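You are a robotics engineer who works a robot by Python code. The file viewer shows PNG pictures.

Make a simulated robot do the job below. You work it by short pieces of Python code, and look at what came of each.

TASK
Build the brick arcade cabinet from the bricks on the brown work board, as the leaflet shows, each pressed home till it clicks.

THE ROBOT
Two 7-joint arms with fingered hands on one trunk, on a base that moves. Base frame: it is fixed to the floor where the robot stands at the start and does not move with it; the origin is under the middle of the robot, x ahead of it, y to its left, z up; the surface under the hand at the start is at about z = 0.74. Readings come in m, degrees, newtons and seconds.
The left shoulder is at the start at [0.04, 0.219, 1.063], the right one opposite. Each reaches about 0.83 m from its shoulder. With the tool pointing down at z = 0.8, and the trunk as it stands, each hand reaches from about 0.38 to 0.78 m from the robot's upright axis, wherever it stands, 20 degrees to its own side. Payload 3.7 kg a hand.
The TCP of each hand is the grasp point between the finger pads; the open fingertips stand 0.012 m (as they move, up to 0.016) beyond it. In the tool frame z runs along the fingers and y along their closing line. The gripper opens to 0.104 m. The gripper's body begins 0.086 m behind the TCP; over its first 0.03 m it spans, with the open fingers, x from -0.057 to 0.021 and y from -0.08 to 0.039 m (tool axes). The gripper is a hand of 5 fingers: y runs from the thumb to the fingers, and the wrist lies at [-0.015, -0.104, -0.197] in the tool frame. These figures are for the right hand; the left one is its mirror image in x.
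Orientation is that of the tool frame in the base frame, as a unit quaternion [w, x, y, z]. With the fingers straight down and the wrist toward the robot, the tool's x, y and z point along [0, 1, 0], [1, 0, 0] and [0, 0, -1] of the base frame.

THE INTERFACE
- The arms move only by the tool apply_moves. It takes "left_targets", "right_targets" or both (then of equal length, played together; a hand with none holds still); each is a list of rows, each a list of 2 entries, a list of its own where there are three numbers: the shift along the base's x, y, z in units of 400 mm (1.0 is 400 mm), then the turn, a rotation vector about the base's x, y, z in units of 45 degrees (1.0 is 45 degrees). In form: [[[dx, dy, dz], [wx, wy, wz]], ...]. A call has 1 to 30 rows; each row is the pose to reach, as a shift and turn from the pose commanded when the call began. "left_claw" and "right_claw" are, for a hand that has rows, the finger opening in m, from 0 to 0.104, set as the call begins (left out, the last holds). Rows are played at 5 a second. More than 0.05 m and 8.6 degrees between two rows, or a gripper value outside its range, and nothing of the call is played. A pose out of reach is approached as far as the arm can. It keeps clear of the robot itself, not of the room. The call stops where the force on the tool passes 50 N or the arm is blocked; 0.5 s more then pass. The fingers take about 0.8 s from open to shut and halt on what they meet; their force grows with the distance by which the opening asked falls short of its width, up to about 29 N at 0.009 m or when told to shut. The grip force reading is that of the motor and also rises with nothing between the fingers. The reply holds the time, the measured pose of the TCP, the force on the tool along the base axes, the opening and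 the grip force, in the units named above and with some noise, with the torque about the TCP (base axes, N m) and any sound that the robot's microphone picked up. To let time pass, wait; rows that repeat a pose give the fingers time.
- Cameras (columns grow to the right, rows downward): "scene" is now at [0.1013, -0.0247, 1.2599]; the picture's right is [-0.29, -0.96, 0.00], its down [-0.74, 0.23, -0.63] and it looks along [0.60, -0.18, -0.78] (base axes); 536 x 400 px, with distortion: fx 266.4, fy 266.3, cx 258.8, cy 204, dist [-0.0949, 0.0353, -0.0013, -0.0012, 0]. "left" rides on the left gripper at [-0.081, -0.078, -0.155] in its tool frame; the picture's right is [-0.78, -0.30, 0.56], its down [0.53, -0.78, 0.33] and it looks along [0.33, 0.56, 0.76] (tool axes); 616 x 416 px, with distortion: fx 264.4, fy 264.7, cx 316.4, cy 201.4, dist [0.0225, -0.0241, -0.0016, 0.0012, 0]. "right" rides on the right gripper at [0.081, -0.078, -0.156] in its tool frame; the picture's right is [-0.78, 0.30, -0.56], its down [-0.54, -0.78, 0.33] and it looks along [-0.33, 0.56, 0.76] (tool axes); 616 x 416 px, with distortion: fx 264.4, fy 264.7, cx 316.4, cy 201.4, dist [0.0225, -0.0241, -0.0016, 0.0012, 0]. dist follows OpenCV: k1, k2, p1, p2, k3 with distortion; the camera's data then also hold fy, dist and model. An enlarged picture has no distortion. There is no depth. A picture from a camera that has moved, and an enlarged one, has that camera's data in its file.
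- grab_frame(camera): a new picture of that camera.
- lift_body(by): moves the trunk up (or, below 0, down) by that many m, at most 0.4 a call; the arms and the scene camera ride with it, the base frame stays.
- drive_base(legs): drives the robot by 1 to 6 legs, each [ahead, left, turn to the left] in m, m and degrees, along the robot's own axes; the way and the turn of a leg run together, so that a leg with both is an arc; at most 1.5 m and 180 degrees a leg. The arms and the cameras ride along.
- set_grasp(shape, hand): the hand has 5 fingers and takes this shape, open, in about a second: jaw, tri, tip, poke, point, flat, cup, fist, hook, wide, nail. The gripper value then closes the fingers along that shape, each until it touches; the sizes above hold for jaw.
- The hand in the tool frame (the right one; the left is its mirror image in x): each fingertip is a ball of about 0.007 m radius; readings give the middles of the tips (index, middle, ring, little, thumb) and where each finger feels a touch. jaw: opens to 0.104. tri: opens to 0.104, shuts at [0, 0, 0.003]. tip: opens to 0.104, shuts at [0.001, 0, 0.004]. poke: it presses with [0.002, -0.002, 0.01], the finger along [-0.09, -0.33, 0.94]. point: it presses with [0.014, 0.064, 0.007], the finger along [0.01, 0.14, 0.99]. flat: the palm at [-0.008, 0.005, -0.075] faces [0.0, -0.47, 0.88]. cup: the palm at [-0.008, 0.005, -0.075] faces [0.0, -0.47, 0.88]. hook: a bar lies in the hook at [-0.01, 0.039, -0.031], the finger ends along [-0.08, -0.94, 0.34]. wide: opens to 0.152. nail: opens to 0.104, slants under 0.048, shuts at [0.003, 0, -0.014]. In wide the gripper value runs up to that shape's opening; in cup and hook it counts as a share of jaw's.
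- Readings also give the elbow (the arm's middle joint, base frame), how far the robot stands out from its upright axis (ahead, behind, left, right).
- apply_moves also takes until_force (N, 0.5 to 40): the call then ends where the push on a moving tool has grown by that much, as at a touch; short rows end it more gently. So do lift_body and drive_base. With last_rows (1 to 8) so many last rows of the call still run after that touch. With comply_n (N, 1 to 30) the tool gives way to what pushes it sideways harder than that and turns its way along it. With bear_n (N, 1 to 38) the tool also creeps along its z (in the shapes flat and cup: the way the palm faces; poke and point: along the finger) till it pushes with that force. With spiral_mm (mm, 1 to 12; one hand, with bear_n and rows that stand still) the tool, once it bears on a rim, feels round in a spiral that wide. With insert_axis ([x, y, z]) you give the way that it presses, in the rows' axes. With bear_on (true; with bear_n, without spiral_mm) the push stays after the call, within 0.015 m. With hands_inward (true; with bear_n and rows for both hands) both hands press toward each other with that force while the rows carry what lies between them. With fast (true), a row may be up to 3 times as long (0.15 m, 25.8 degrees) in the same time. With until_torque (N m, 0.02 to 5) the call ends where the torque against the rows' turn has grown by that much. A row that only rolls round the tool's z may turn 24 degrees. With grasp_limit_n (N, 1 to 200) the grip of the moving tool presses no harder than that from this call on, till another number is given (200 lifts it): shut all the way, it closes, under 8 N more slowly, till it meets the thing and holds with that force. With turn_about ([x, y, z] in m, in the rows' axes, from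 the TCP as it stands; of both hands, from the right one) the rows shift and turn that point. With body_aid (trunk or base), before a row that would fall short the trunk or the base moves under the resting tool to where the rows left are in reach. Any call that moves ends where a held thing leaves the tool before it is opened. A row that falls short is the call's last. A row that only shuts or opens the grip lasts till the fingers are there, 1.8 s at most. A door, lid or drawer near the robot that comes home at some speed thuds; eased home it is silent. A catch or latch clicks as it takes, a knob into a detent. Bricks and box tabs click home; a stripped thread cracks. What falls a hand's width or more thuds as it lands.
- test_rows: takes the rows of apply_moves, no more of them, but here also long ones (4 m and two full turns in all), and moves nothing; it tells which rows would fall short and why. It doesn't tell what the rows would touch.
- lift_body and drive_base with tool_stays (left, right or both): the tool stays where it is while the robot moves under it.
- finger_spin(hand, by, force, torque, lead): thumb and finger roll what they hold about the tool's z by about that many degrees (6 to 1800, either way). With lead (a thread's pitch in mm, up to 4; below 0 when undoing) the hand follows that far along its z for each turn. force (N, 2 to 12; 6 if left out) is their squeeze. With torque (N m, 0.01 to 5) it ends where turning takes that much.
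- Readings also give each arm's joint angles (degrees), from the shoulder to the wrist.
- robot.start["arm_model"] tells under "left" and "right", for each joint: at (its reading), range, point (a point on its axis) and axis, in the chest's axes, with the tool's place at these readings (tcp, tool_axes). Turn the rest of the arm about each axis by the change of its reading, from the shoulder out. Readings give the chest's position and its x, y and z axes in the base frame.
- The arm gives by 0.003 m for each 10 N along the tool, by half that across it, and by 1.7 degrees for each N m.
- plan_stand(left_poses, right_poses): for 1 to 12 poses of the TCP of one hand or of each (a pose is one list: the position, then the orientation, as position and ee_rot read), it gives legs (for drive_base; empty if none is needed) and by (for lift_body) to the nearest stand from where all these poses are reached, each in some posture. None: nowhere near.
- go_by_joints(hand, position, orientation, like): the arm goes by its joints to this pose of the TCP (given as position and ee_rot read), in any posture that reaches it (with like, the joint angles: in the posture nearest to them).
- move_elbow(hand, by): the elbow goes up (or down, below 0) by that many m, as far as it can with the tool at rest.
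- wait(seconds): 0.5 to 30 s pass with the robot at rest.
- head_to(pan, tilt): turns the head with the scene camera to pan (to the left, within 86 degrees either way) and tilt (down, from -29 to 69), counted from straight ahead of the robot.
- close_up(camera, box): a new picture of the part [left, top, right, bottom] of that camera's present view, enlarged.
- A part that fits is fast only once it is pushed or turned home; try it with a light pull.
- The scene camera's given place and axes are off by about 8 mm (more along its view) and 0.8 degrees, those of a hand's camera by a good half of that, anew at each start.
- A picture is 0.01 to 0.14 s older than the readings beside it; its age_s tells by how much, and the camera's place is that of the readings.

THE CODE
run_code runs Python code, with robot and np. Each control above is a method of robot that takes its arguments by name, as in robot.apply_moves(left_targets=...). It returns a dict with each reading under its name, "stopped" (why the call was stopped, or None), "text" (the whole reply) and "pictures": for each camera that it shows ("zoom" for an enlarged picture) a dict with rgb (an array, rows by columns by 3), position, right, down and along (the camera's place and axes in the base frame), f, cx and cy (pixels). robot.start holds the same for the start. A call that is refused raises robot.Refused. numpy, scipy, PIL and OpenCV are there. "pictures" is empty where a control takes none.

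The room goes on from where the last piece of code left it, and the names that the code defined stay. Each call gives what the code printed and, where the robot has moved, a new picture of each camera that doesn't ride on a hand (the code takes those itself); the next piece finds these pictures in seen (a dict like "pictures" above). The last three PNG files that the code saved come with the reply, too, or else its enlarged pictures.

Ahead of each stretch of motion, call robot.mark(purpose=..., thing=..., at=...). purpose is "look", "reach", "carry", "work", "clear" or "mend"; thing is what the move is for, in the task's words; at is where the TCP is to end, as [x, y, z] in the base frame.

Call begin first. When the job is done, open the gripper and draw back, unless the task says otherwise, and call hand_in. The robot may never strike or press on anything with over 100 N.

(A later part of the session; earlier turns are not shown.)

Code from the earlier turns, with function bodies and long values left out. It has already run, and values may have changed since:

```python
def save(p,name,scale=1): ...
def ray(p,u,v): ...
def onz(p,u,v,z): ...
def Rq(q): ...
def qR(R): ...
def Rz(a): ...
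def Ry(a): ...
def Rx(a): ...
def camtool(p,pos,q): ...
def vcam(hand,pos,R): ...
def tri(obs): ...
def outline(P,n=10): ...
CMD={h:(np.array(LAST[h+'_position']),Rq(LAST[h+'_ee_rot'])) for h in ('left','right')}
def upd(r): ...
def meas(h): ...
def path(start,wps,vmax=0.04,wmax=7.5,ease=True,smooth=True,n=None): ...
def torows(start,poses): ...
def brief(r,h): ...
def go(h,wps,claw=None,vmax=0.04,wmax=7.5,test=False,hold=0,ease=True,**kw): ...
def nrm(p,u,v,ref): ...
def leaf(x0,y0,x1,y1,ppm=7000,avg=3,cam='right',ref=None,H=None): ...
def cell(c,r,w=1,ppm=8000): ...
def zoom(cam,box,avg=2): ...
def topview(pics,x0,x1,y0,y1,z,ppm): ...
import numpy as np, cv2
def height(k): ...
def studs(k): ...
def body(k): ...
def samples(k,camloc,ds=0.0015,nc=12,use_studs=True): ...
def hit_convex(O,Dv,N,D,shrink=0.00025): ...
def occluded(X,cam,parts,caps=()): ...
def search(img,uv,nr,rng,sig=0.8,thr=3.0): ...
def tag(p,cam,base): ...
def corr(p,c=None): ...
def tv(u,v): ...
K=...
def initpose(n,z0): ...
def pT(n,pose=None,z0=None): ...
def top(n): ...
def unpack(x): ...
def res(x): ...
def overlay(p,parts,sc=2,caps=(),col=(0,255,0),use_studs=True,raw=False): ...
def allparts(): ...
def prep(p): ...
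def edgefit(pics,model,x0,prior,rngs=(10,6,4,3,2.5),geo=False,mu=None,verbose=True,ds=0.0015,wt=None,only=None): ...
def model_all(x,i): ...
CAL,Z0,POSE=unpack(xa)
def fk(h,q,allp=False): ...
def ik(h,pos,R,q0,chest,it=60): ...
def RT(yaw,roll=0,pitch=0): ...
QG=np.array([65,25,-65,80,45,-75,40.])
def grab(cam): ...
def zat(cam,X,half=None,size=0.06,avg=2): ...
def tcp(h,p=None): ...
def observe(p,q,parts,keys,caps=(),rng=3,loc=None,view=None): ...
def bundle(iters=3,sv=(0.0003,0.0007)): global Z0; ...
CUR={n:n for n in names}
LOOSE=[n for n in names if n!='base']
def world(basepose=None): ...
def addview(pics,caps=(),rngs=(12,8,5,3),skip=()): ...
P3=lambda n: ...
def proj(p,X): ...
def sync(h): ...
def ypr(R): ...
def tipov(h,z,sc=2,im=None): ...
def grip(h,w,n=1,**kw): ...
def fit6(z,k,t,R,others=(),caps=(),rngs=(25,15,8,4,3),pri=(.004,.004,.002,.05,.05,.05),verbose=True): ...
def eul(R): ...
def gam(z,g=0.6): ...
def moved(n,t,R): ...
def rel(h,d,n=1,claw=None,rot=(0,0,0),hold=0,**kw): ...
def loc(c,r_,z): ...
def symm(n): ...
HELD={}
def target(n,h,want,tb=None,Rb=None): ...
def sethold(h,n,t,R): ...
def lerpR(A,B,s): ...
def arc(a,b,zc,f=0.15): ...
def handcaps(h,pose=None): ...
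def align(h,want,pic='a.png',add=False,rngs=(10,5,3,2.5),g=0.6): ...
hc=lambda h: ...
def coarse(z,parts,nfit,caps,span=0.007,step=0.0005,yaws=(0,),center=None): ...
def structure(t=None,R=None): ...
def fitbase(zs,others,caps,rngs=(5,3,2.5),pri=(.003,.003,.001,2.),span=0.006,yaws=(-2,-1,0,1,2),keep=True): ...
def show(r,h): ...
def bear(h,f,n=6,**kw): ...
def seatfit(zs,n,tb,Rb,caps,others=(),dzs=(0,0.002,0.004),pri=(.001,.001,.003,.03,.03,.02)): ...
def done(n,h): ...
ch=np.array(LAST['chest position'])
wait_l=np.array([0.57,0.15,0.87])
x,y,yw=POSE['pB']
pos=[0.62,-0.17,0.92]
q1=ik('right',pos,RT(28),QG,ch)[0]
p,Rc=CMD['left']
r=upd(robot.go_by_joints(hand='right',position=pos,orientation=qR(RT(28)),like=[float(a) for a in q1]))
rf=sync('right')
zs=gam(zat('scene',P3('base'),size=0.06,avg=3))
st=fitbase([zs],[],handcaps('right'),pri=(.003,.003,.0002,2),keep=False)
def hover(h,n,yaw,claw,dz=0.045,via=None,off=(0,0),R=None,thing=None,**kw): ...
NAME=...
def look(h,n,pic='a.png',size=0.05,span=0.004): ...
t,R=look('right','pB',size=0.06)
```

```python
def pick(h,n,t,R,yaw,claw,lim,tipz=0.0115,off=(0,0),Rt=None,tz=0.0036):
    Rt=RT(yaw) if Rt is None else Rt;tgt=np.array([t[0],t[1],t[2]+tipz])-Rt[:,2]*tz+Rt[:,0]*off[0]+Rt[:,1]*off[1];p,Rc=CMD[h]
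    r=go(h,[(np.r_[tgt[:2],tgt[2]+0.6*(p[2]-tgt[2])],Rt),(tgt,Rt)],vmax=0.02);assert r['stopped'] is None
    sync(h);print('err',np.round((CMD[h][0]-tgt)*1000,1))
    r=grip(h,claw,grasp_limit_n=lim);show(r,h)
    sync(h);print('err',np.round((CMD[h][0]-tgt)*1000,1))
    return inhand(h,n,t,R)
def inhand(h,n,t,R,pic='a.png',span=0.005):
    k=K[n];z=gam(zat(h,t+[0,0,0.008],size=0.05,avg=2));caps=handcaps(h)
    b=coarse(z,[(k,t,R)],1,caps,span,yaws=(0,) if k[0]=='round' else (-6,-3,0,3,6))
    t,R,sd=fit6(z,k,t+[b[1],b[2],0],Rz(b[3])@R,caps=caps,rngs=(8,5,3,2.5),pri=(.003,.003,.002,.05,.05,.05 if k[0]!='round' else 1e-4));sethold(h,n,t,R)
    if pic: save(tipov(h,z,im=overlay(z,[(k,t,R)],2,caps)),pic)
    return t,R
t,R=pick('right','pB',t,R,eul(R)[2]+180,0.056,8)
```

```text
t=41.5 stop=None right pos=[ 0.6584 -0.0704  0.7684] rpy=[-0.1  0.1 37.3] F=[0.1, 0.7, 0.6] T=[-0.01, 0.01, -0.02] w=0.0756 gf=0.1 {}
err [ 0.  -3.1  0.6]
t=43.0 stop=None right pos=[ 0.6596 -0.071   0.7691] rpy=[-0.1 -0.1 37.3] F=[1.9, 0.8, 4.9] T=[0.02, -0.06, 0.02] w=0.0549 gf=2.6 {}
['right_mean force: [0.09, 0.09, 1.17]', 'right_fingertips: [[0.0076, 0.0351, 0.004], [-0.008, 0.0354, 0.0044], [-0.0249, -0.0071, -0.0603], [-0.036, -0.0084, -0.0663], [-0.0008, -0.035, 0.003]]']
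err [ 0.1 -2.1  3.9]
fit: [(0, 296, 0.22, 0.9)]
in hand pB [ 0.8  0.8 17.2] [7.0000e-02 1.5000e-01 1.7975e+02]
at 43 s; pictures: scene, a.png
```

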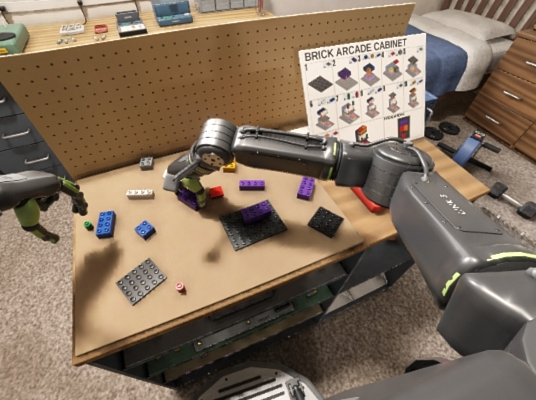

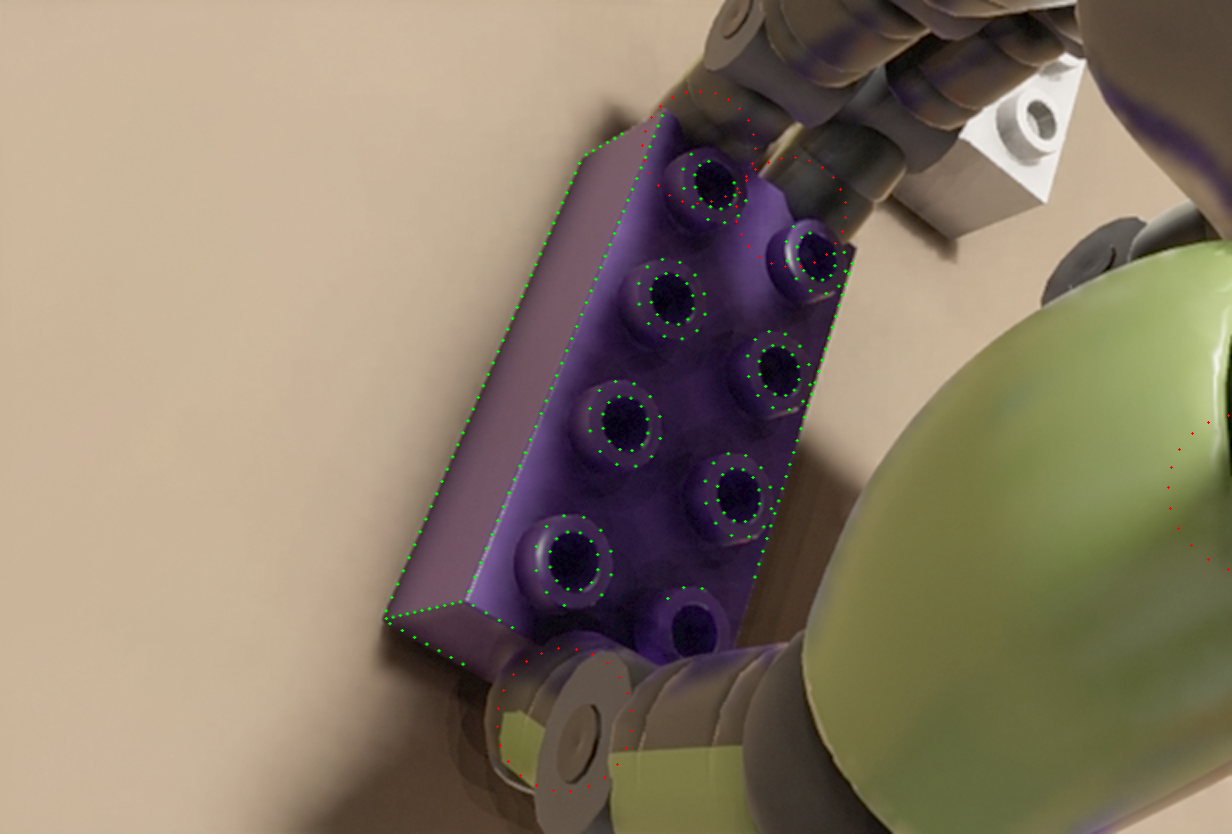

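```python
def sync(h,force=False):
    p=grab(h)
    if force: CMD[h]=tcp(h)
    return p
CMD['right']=(CMD['right'][0]-np.array([0.1,-2.1,3.9])/1000+[0,-0.0025,0],RT(37.25))   # the pose as commanded
robot.mark(purpose='carry',thing='purple 2x4 brick',at=list(target('pB','right',98)[2]))
p,Rc=CMD['right'];r=go('right',[(p+[0,0,0.025],Rc)],vmax=0.012);show(r,'right')
sync('right');p,Rc=tcp('right');print(np.round((p-CMD['right'][0])*1000,1));n,ti,Ri=HELD['right']
t,R=inhand('right','pB',p+Rc@ti,Rc@Ri)
```

```text
t=44.4 stop=stopped in row 4 (right hand): the held thing left the tool; the commanded pose is now the measured one right pos=[ 0.6585 -0.0688  0.7869] rpy=[ 0.   0.  37.3] F=[0.1, 0.2, -0.8] T=[0.0, -0.01, -0.02] w=0.0552 gf=0.1 {}
['right_fingertips: [[0.0083, 0.0344, 0.0034], [-0.008, 0.0354, 0.0044], [-0.0249, -0.0066, -0.0561], [-0.0362, -0.0075, -0.0621], [-0.0003, -0.0352, 0.0027]]', 'stopped in row 4 (right hand): the held thing left the tool; the commanded pose is now the measured one']
[-0.2 -1.7  0.5]
fit: [(0, 300, 1.04, 0.25)]
in hand pB [ 4.5  4.6 17.3] [ -0.34  -0.24 174.26]
at 44 s; pictures: scene, a.png
```

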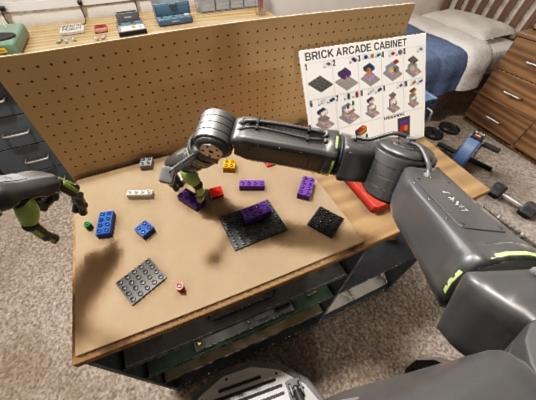

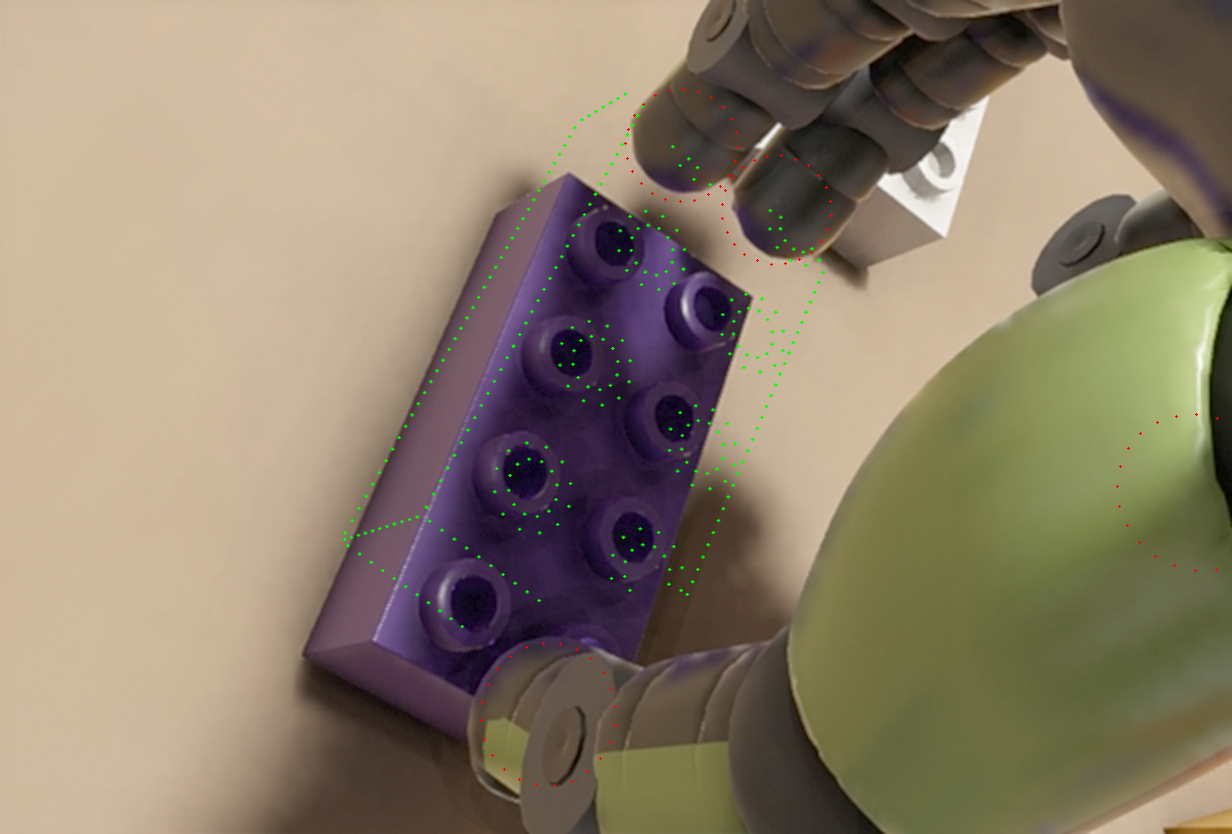

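```python
HELD.pop('right');LOOSE.append('pB');sync('right',True)
t,R=look('right','pB',size=0.06,span=0.006);moved('pB',t,R)
robot.mark(purpose='mend',thing='purple 2x4 brick',at=[float(t[0]),float(t[1]),0.766])
r=grip('right',0.076);print(r['right_fingertips'])
t,R=pick('right','pB',t,R,eul(R)[2]+180,0.0,10,tipz=0.0105)
```

```text
fit: [(0, 328, 0.2, 0.92)]
pB seen off [-2.76 -2.54  0.29  0.32]
t=45.1 stop=None right pos=[ 0.6585 -0.0686  0.7871] rpy=[ 0.   0.  37.3] F=[0.7, 0.2, 0.6] T=[0.01, 0.0, 0.02] w=0.0758 gf=0.1 {}
[[0.0084, 0.0455, 0.0033], [-0.0086, 0.0449, 0.0041], [-0.0249, -0.0066, -0.0561], [-0.0362, -0.0075, -0.0621], [-0.0003, -0.0462, 0.0026]]
t=46.0 stop=None right pos=[ 0.6577 -0.0704  0.7659] rpy=[ 0.   0.  37.3] F=[0.1, 0.4, -0.4] T=[-0.01, 0.0, -0.02] w=0.0759 gf=0.0 {}
err [0. 0. 0.]
t=47.3 stop=None right pos=[ 0.6599 -0.069   0.7694] rpy=[-0.1 -0.4 37.3] F=[1.4, 1.2, 3.6] T=[-0.04, 0.07, 0.01] w=0.0554 gf=0.1 {'right_touch': [None, None, None, None, [-0.0005, -0.0352, 0.0025]]}
['right_mean force: [0.55, -0.03, 1.2]', 'right_fingertips: [[0.0095, 0.0317, 0.0041], [-0.008, 0.0318, 0.0038], [-0.0251, -0.0073, -0.0555], [-0.0362, -0.0075, -0.0621], [0.0003, -0.0384, 0.0027]]', 'right_touch: [-, -, -, -, [-0.0005, -0.0352, 0.0025]]']
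err [0. 0. 0.]
fit: [(0, 292, 0.27, 0.93)]
in hand pB [ 0.4 -2.8 16.4] [ 1.3000e-01 -2.2000e-01 -1.7944e+02]
at 47 s; pictures: scene, a.png
```

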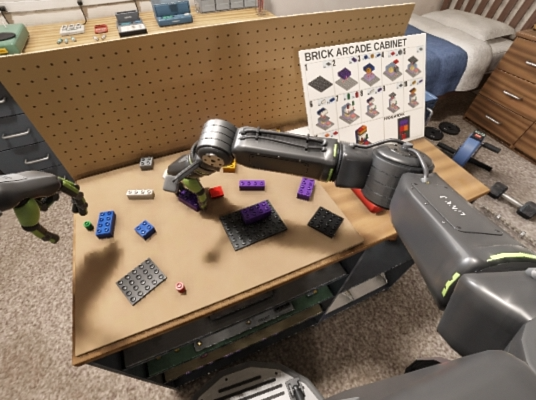

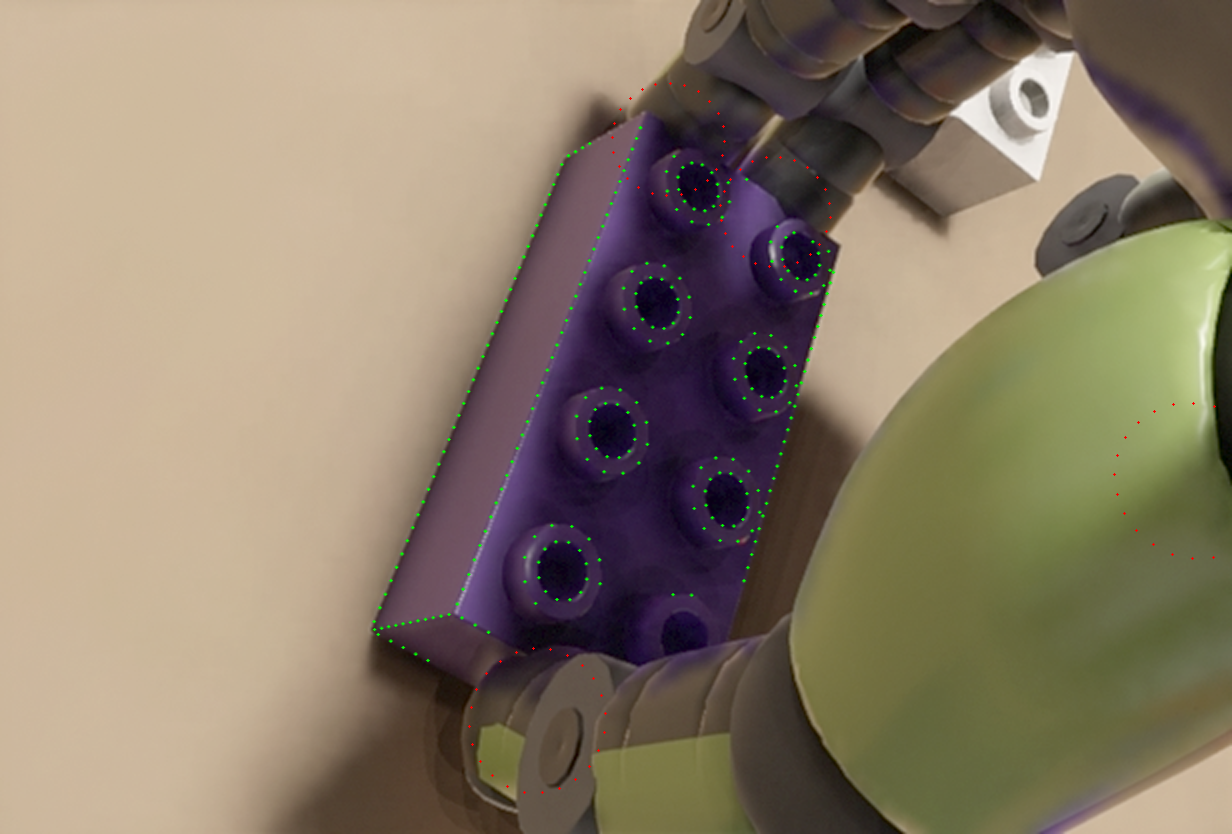

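```python
robot.mark(purpose='carry',thing='purple 2x4 brick',at=list(target('pB','right',98)[2]))
p,Rc=CMD['right'];r=go('right',[(p+[0,0,0.025],Rc)],vmax=0.012);show(r,'right')
sync('right');p,Rc=tcp('right');print(np.round((p-CMD['right'][0])*1000,1));n,ti,Ri=HELD['right']
t,R=inhand('right','pB',p+Rc@ti,Rc@Ri)
```

```text
t=48.6 stop=None right pos=[ 0.6582 -0.0692  0.7899] rpy=[-0.1 -0.1 37.3] F=[0.2, 0.6, -0.1] T=[-0.06, 0.02, 0.01] w=0.036 gf=0.0 {}
['right_fingertips: [[0.0084, 0.0144, 0.0047], [-0.0082, 0.0142, 0.0035], [-0.0251, -0.0073, -0.0555], [-0.0362, -0.0075, -0.0621], [-0.0005, -0.0407, 0.0029]]']
[ 0.3  1.  -1.1]
fit: [(0, 210, 1.06, 0.27)]
in hand pB [-2.3 -7.4 16.3] [   0.61   -0.88 -172.49]
at 49 s; pictures: scene, a.png
```

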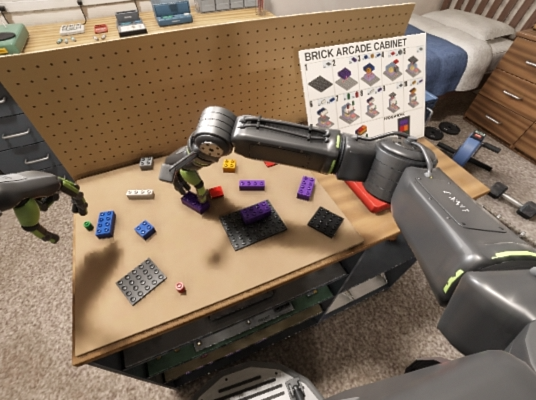

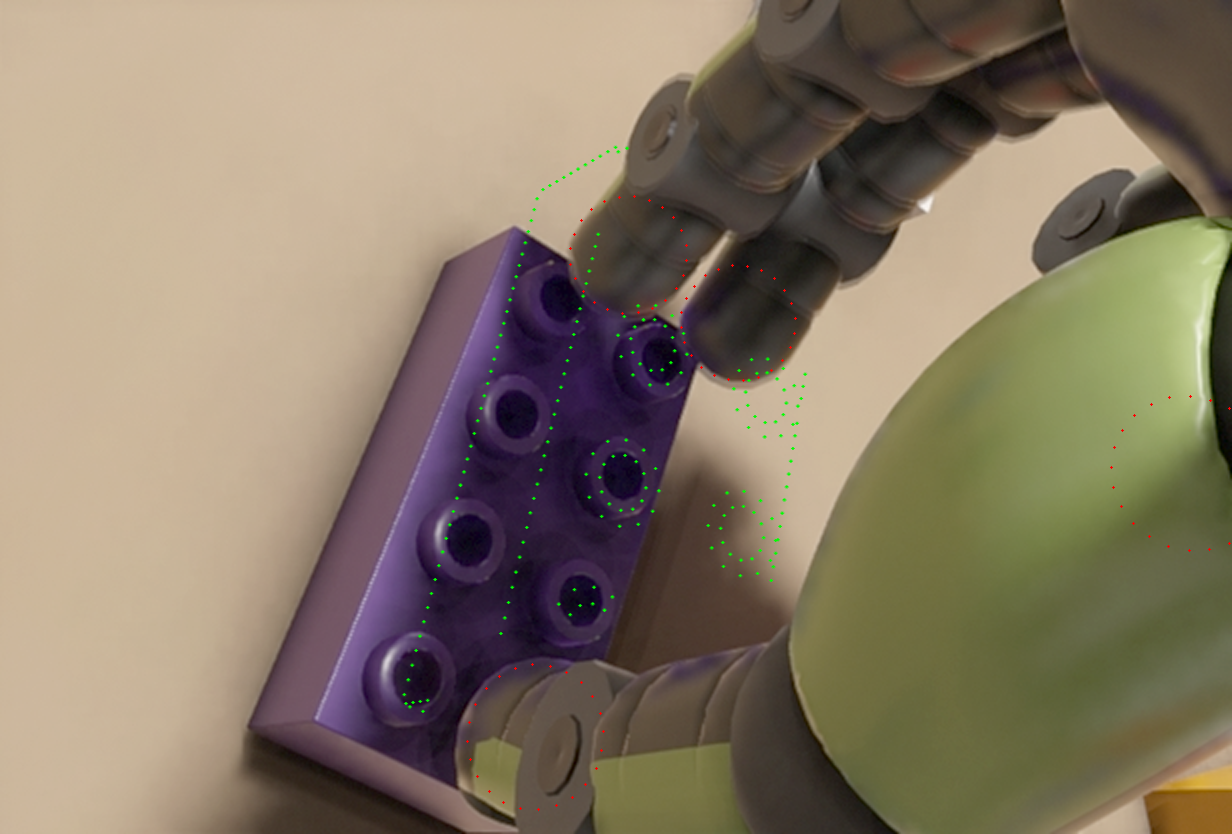

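```python
HELD.pop('right');LOOSE.append('pB')
robot.mark(purpose='mend',thing='purple 2x4 brick',at=[0.648,-0.078,0.766])
r=go('right',[(CMD['right'][0]+[-0.008,-0.006,0.003],CMD['right'][1])],claw=0.08,ease=False,hold=3);print(r['right_fingertips'])
sync('right');POSE['pB'][:2]+=np.array([-0.8,-0.6])*0.013
t,R=look('right','pB',size=0.06,span=0.009);moved('pB',t,R);print(POSE['pB'])
```

```text
t=49.8 stop=None right pos=[ 0.6483 -0.0759  0.7918] rpy=[-0.1 -0.1 37.3] F=[0.8, 0.7, 0.5] T=[0.02, 0.02, 0.0] w=0.0806 gf=0.1 {}
[[0.0089, 0.0473, 0.0042], [-0.0085, 0.0469, 0.0036], [-0.0251, -0.0073, -0.0555], [-0.0362, -0.0075, -0.0621], [0.0, -0.0487, 0.0025]]
fit: [(0, 373, 0.25, 0.97)]
pB seen off [-0.07  1.81 -0.22  1.11]
[ 6.46783898e-01 -7.75200481e-02 -1.41390000e+02]
at 50 s; pictures: scene, a.png
```

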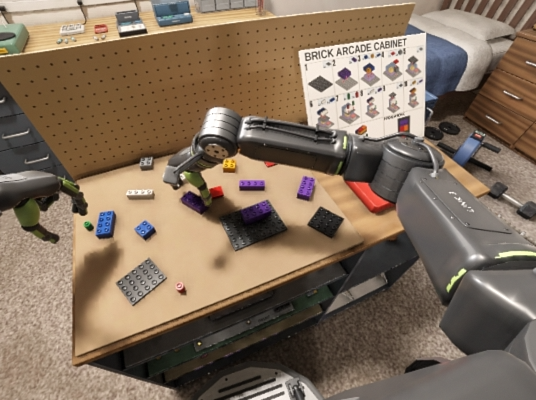

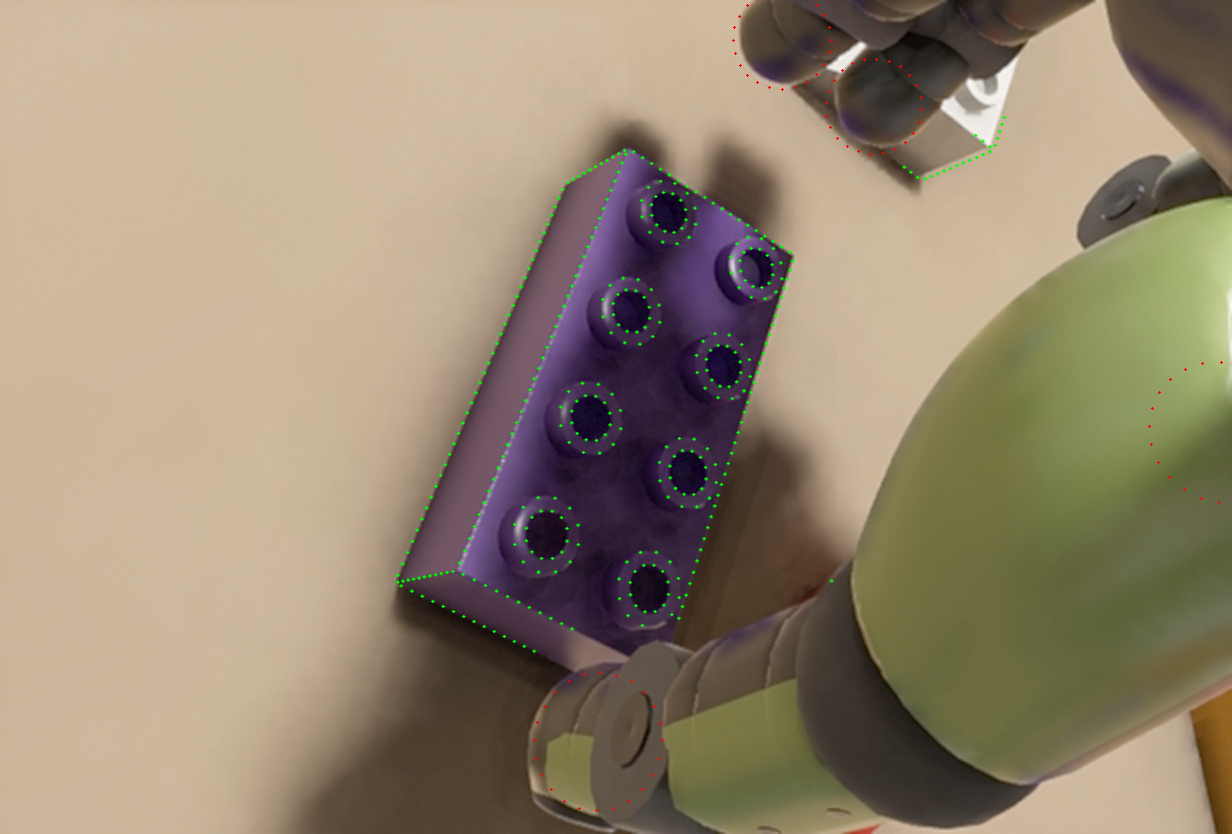

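```python
Rt=RT(eul(R)[2]+180);tgt=np.array([t[0],t[1],0.7655]);p,Rc=CMD['right']
r=go('right',[(np.r_[tgt[:2],0.782],Rt),(tgt,Rt)],vmax=0.012)
r=grip('right',0.060,n=3,grasp_limit_n=4);show(r,'right')
sync('right');print(np.round((tcp('right')[0]-tgt)*1000,1));t,R=inhand('right','pB',t,R)
```

```text
t=51.0 stop=None right pos=[ 0.6475 -0.0786  0.7658] rpy=[-0.1  0.2 38.6] F=[-0.4, 0.3, -0.4] T=[-0.05, -0.05, 0.03] w=0.0806 gf=0.0 {}
t=53.1 stop=None right pos=[ 0.6477 -0.0775  0.7661] rpy=[-0.2  0.1 38.6] F=[1.2, 0.9, 2.9] T=[0.02, -0.05, -0.01] w=0.0604 gf=0.9 {}
['right_mean force: [0.05, 0.12, 1.19]', 'right_fingertips: [[0.0091, 0.0375, 0.0038], [-0.0089, 0.0377, 0.0044], [-0.0253, -0.0069, -0.0594], [-0.0371, -0.0072, -0.0653], [0.0002, -0.038, 0.0031]]']
[ 1.  -0.8 -0. ]
fit: [(0, 316, 0.3, 0.95)]
in hand pB [ 0.3  0.1 14.8] [ 7.0000e-02  1.1000e-01 -1.7963e+02]
at 53 s; pictures: scene, a.png
```

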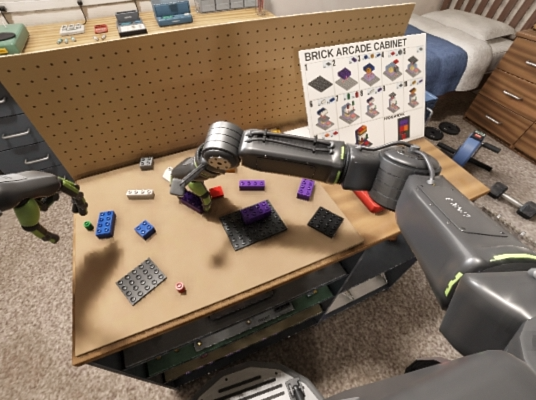

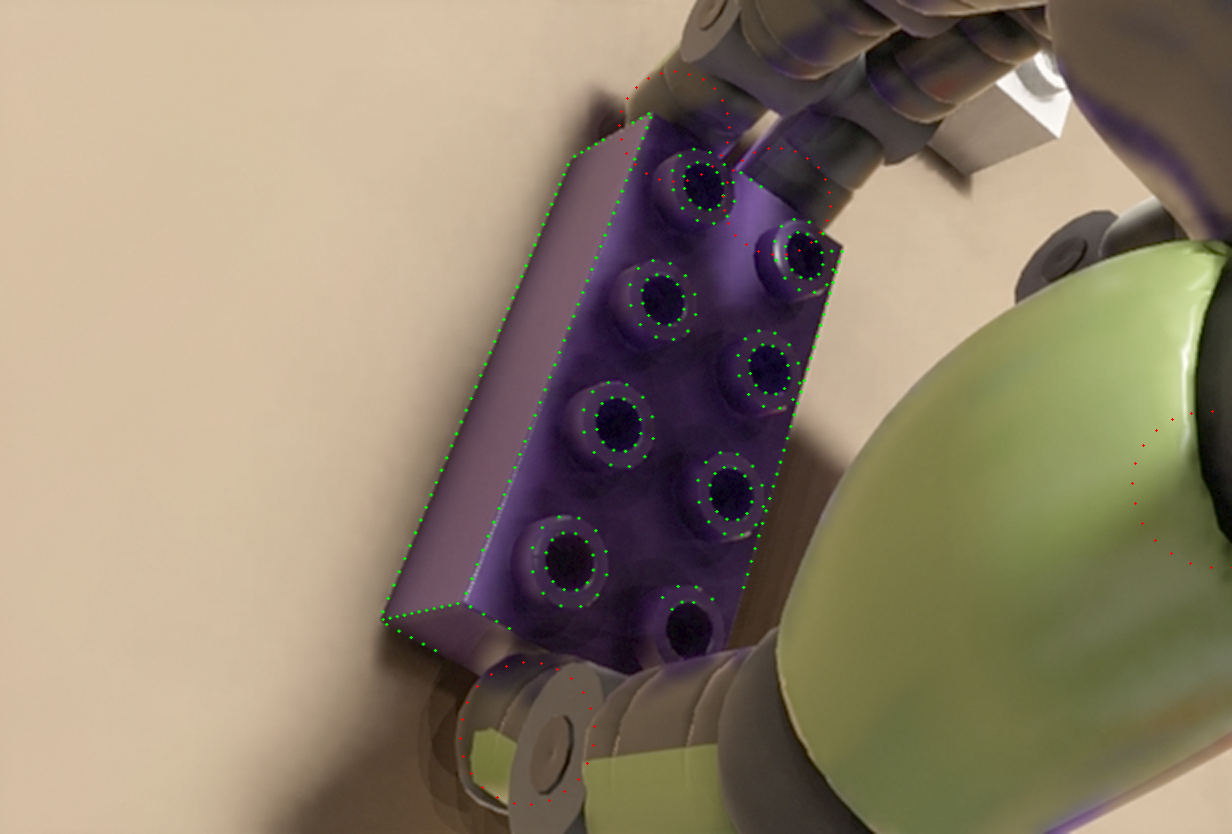

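```python
r=grip('right',0.0,n=5,grasp_limit_n=4);show(r,'right')
sync('right');print(np.round((tcp('right')[0]-tgt)*1000,1));t,R=inhand('right','pB',t,R)
```

```text
t=54.6 stop=None right pos=[ 0.6482 -0.0769  0.7686] rpy=[-0.1 -0.2 38.6] F=[1.7, 1.2, 6.8] T=[0.1, -0.07, -0.02] w=0.0528 gf=0.1 {}
['right_mean force: [1.29, 1.2, 3.98]', 'right_fingertips: [[0.0089, 0.0269, 0.0033], [-0.009, 0.028, 0.0039], [-0.0253, -0.0069, -0.0556], [-0.0366, -0.0079, -0.062], [-0.0005, -0.0437, 0.0024]]']
[ 2.7 -0.4  2.5]
fit: [(0, 298, 0.24, 0.95)]
in hand pB [ 0.6 -7.9 16.7] [   0.19   -0.33 -179.23]
at 55 s; pictures: scene, a.png
```

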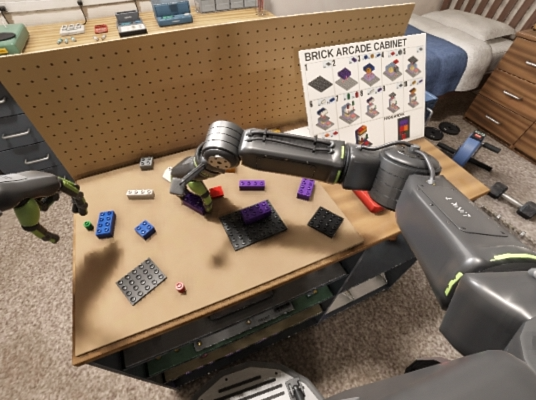

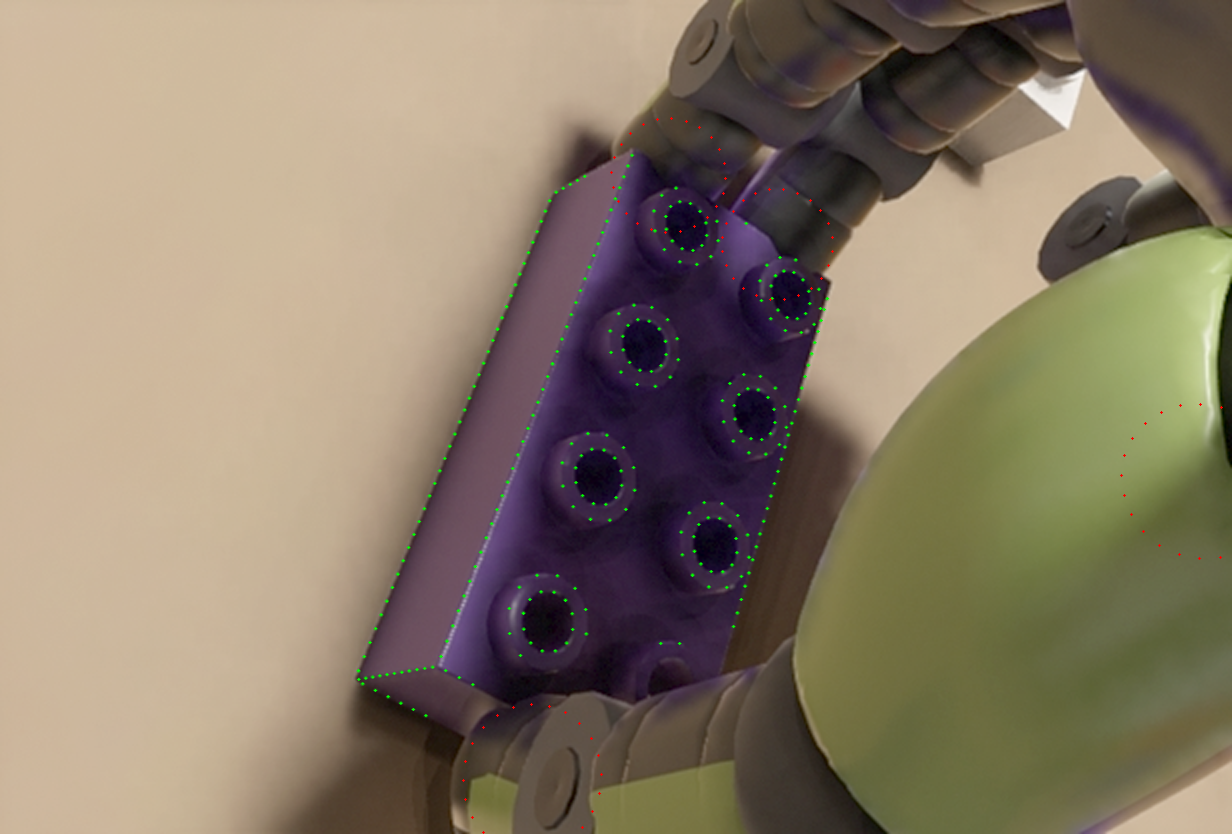

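```python
p,Rc=CMD['right'];r=go('right',[(p+[0,0,0.004],Rc)],ease=False,hold=4,grasp_limit_n=8);show(r,'right')
sync('right');print(np.round((tcp('right')[0]-tgt)*1000,1));t,R=inhand('right','pB',t,R,span=0.008);print(t)
```

```text
t=56.1 stop=None right pos=[ 0.6491 -0.0752  0.7772] rpy=[ 0.1 -0.7 38.7] F=[3.6, 1.0, 9.3] T=[-0.01, -0.05, -0.05] w=0.0395 gf=7.7 {'right_touch': [[0.0117, 0.0171, 0.0084], [-0.0095, 0.0191, 0.0119], None, None, [-0.0046, -0.0422, 0.0086]]}
['right_mean force: [2.08, 0.98, 7.04]', 'right_fingertips: [[0.0082, 0.0165, 0.0029], [-0.0087, 0.0199, 0.004], [-0.0248, -0.0069, -0.0621], [-0.0377, -0.0065, -0.0665], [0.0004, -0.0388, 0.0029]]', 'right_touch: [[0.0117, 0.0171, 0.0084], [-0.0095, 0.0191, 0.0119], -, -, [-0.0046, -0.0422, 0.0086]]']
[ 2.2  1.  11.3]
fit: [(0, 246, 0.18, 0.95)]
in hand pB [  1.3 -13.8  24.8] [ 6.0000e-02 -8.1000e-01 -1.7842e+02]
[ 0.63757489 -0.08388378  0.75186975]
at 56 s; pictures: scene, a.png
```

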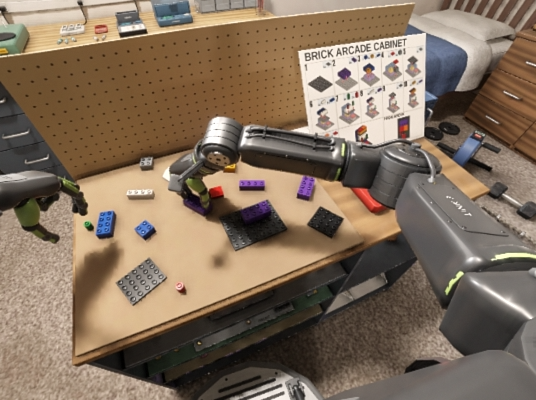

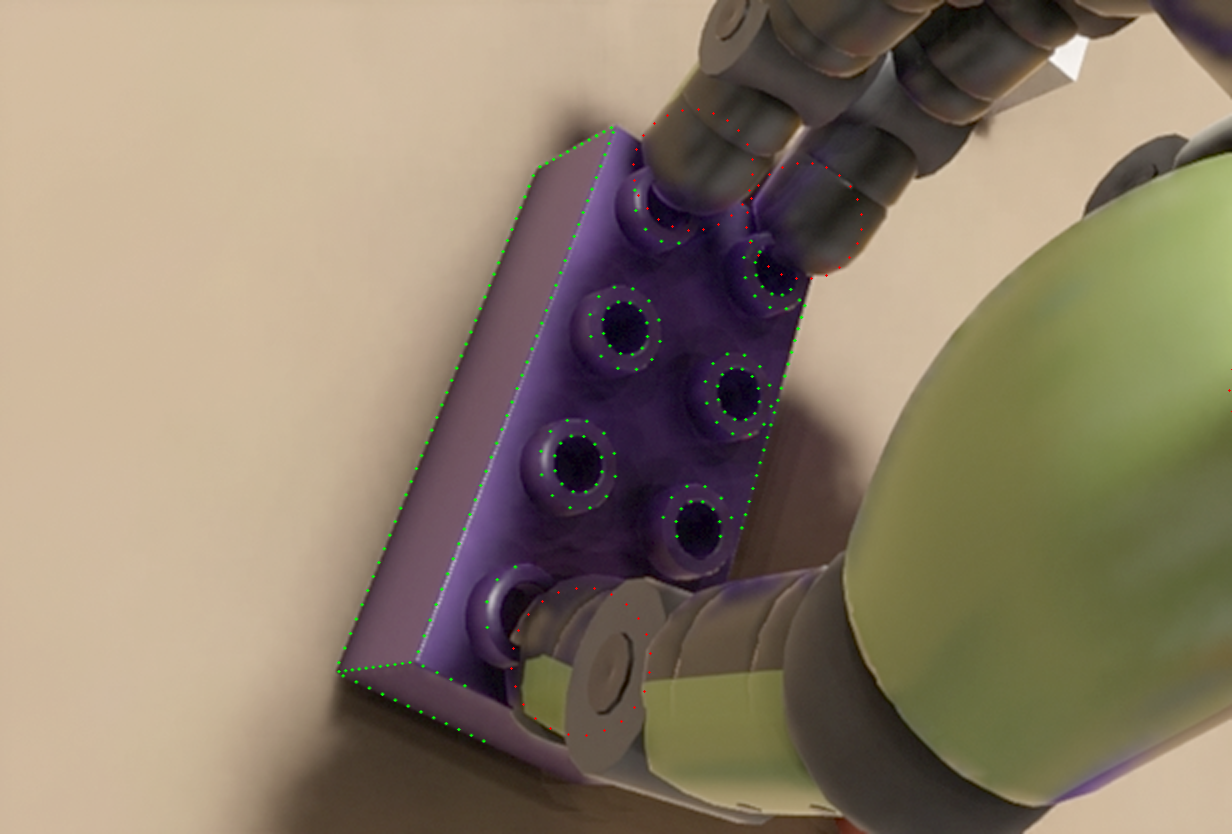

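```python
HELD.pop('right');LOOSE.append('pB');moved('pB',t,R)
p,Rc=CMD['right'];r=go('right',[(p+[0,0,0.012],Rc),(np.r_[t[:2],0.788],RT(eul(R)[2]+180))],claw=0.076,vmax=0.012,ease=False,hold=1)
sync('right');print(np.round((tcp('right')[0]-CMD['right'][0])*1000,1));t,R=look('right','pB',size=0.06,span=0.007);moved('pB',t,R);print(t)
Rt=RT(eul(R)[2]+180);tgt=np.array([t[0],t[1],0.767])
r=go('right',[(np.r_[tgt[:2],0.781],Rt),(tgt,Rt)],vmax=0.012)
r=go('right',[(tgt-[0,0,0.012],Rt)],vmax=0.0015,ease=False,until_force=2);show(r,'right')
sync('right');p,Rc=tcp('right');print(p,'tip heights',np.round([(p+Rc@f)[2]-t[2] for f in np.array(r['right_fingertips'])],4))
t,R=look('right','pB',size=0.06)
```

```text
t=57.3 stop=None right pos=[ 0.6371 -0.0832  0.787 ] rpy=[-0.   0.1 40.2] F=[0.4, 0.1, 0.2] T=[0.02, 0.02, 0.03] w=0.0768 gf=0.1 {}
[-0.5  0.9 -0.4]
fit: [(0, 333, 0.82, 0.33)]
pB seen off [-3.   -7.12  0.01 -2.79]
[ 0.63457681 -0.09100618  0.75135301]
t=58.6 stop=None right pos=[ 0.634  -0.0891  0.773 ] rpy=[ 0.1  0.4 37.4] F=[-0.7, 1.2, 12.1] T=[-0.42, 0.49, -0.03] w=0.0773 gf=0.0 {}
t=60.7 stop=None right pos=[ 0.6367 -0.0885  0.7602] rpy=[-0.1 -0.3 37.4] F=[0.6, 0.5, 10.5] T=[-0.04, 0.07, -0.01] w=0.0769 gf=0.1 {}
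['right_fingertips: [[0.0075, 0.0451, 0.0038], [-0.0092, 0.046, 0.0037], [-0.0251, -0.0071, -0.0558], [-0.0362, -0.0084, -0.0625], [-0.0003, -0.0473, 0.0024]]']
[ 0.6369257  -0.0910123   0.76017489] tip heights [0.0053 0.0055 0.0647 0.0714 0.0061]
fit: [(0, 349, 0.28, 0.9)]
pB seen off [-1.67 -2.39  0.28 -3.3 ]
at 61 s; pictures: scene, a.png
```

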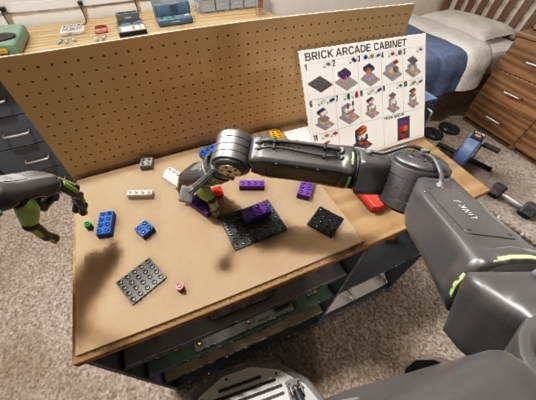

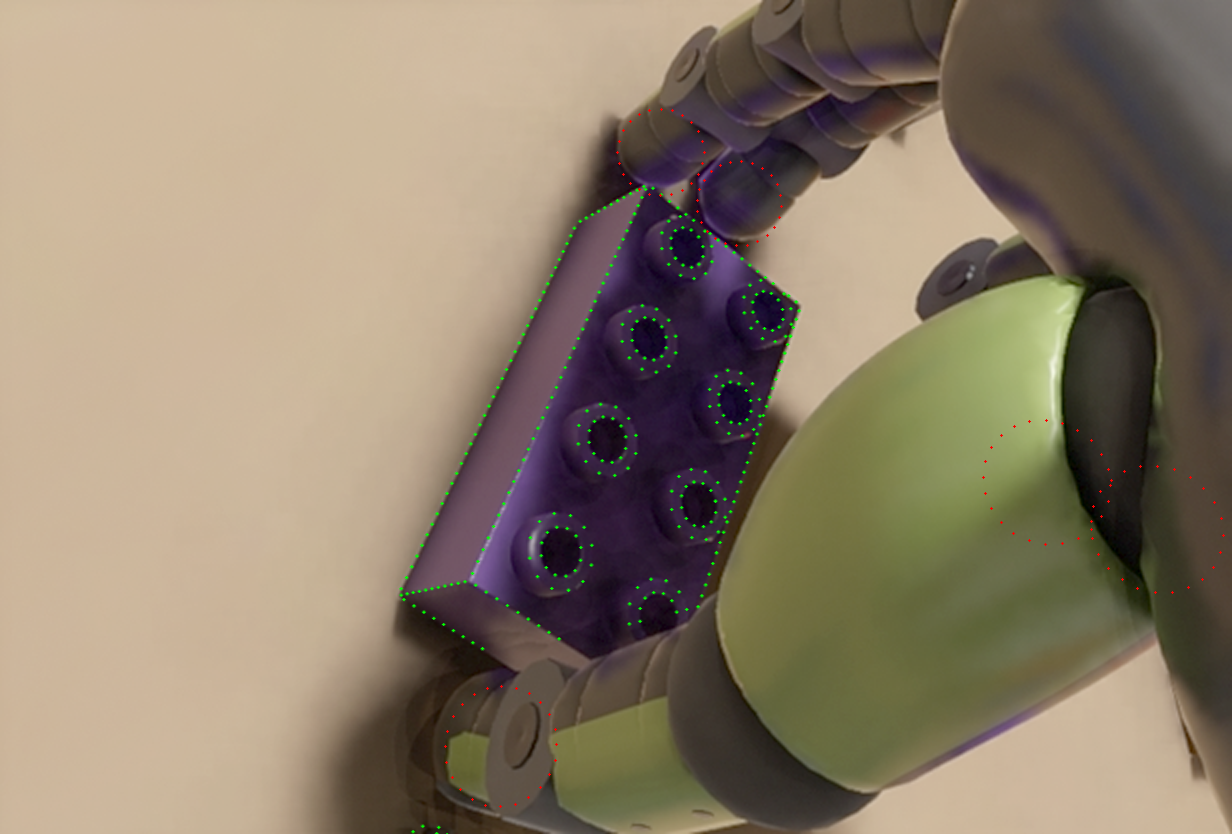

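```python
moved('pB',t,R);Rt=RT(eul(R)[2]+180);tgt=np.r_[t[:2],0.7622]+Rt[:,1]*0.003
r=go('right',[(tgt,Rt)],claw=0.070,ease=False,hold=1);show(r,'right')
r=grip('right',0.0,n=4,grasp_limit_n=10);show(r,'right')
sync('right');p,Rc=tcp('right');print(np.round((p-tgt)*1000,1));t,R=inhand('right','pB',t,R,span=0.007)
```

```text
t=61.8 stop=stopped in row 2 (right hand): the held thing left the tool; the commanded pose is now the measured one right pos=[ 0.6352 -0.0911  0.7609] rpy=[-0.1 -0.3 34.1] F=[0.2, -0.3, -0.6] T=[0.0, -0.02, 0.01] w=0.0699 gf=0.1 {}
['right_fingertips: [[0.0093, 0.0417, 0.0042], [-0.0086, 0.0419, 0.0039], [-0.0251, -0.0071, -0.0558], [-0.0372, -0.008, -0.0615], [-0.0001, -0.0428, 0.0028]]', 'stopped in row 2 (right hand): the held thing left the tool; the commanded pose is now the measured one']
t=63.3 stop=None right pos=[ 0.6367 -0.0902  0.765 ] rpy=[-0.2 -0.8 34.1] F=[3.2, 1.0, 4.1] T=[-0.04, 0.01, 0.01] w=0.0534 gf=0.1 {'right_touch': [None, None, None, None, [0.0004, -0.0396, 0.0025]]}
['right_mean force: [1.03, 0.61, 2.47]', 'right_fingertips: [[0.0087, 0.0293, 0.0048], [-0.0083, 0.0288, 0.0046], [-0.0251, -0.0071, -0.0558], [-0.0372, -0.008, -0.0615], [-0.0001, -0.0428, 0.0028]]', 'right_touch: [-, -, -, -, [0.0004, -0.0396, 0.0025]]']
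[1.9 1.4 2.1]
fit: [(0, 314, 0.21, 0.93)]
in hand pB [ 2.4 -7.2 12.9] [-3.0000e-02 -5.0000e-01 -1.7899e+02]
at 63 s; pictures: scene, a.png
```

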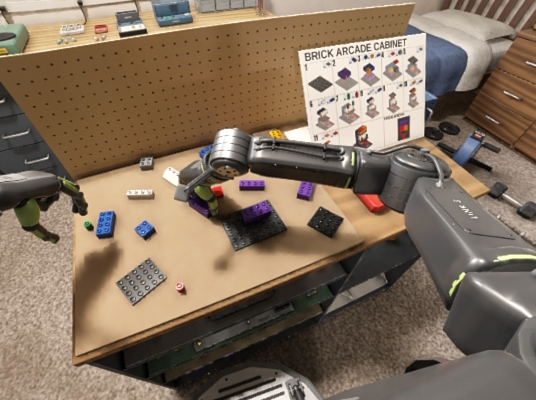

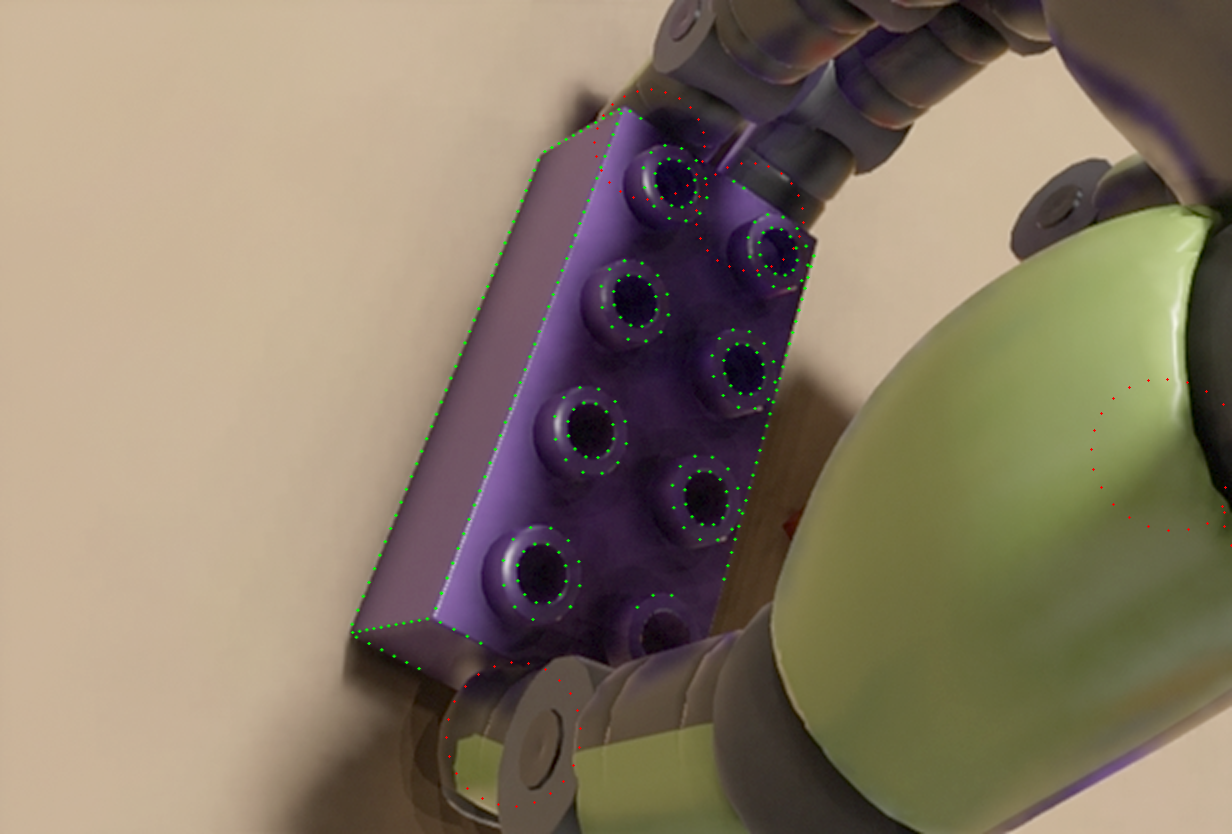

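```python
r=upd(robot.wait(seconds=0.6));brief(r,'right');show(r,'right')
sync('right');p,Rc=tcp('right');print(np.round((p-tgt)*1000,1));t,R=inhand('right','pB',t,R,span=0.007)
```

```text
t=63.9 stop=None right pos=[ 0.6366 -0.0901  0.7651] rpy=[-0.3 -0.7 34.1] F=[1.8, 0.9, 4.1] T=[-0.04, 0.01, -0.01] w=0.0556 gf=4.9 {'right_touch': [None, [-0.0098, 0.0209, 0.0044], None, None, [-0.0008, -0.0437, 0.0036]]}
['right_mean force: [2.2, 1.21, 5.85]', 'right_fingertips: [[0.0081, 0.026, 0.0033], [-0.0095, 0.024, 0.0049], [-0.0251, -0.0071, -0.0558], [-0.0372, -0.008, -0.0615], [-0.0009, -0.0474, 0.003]]', 'right_touch: [-, [-0.0098, 0.0209, 0.0044], -, -, [-0.0008, -0.0437, 0.0036]]']
[1.8 1.5 2.2]
fit: [(0, 318, 0.24, 0.93)]
in hand pB [  2.2 -11.   13.1] [  -0.     -0.51 -179.56]
at 64 s; pictures: scene, a.png
```

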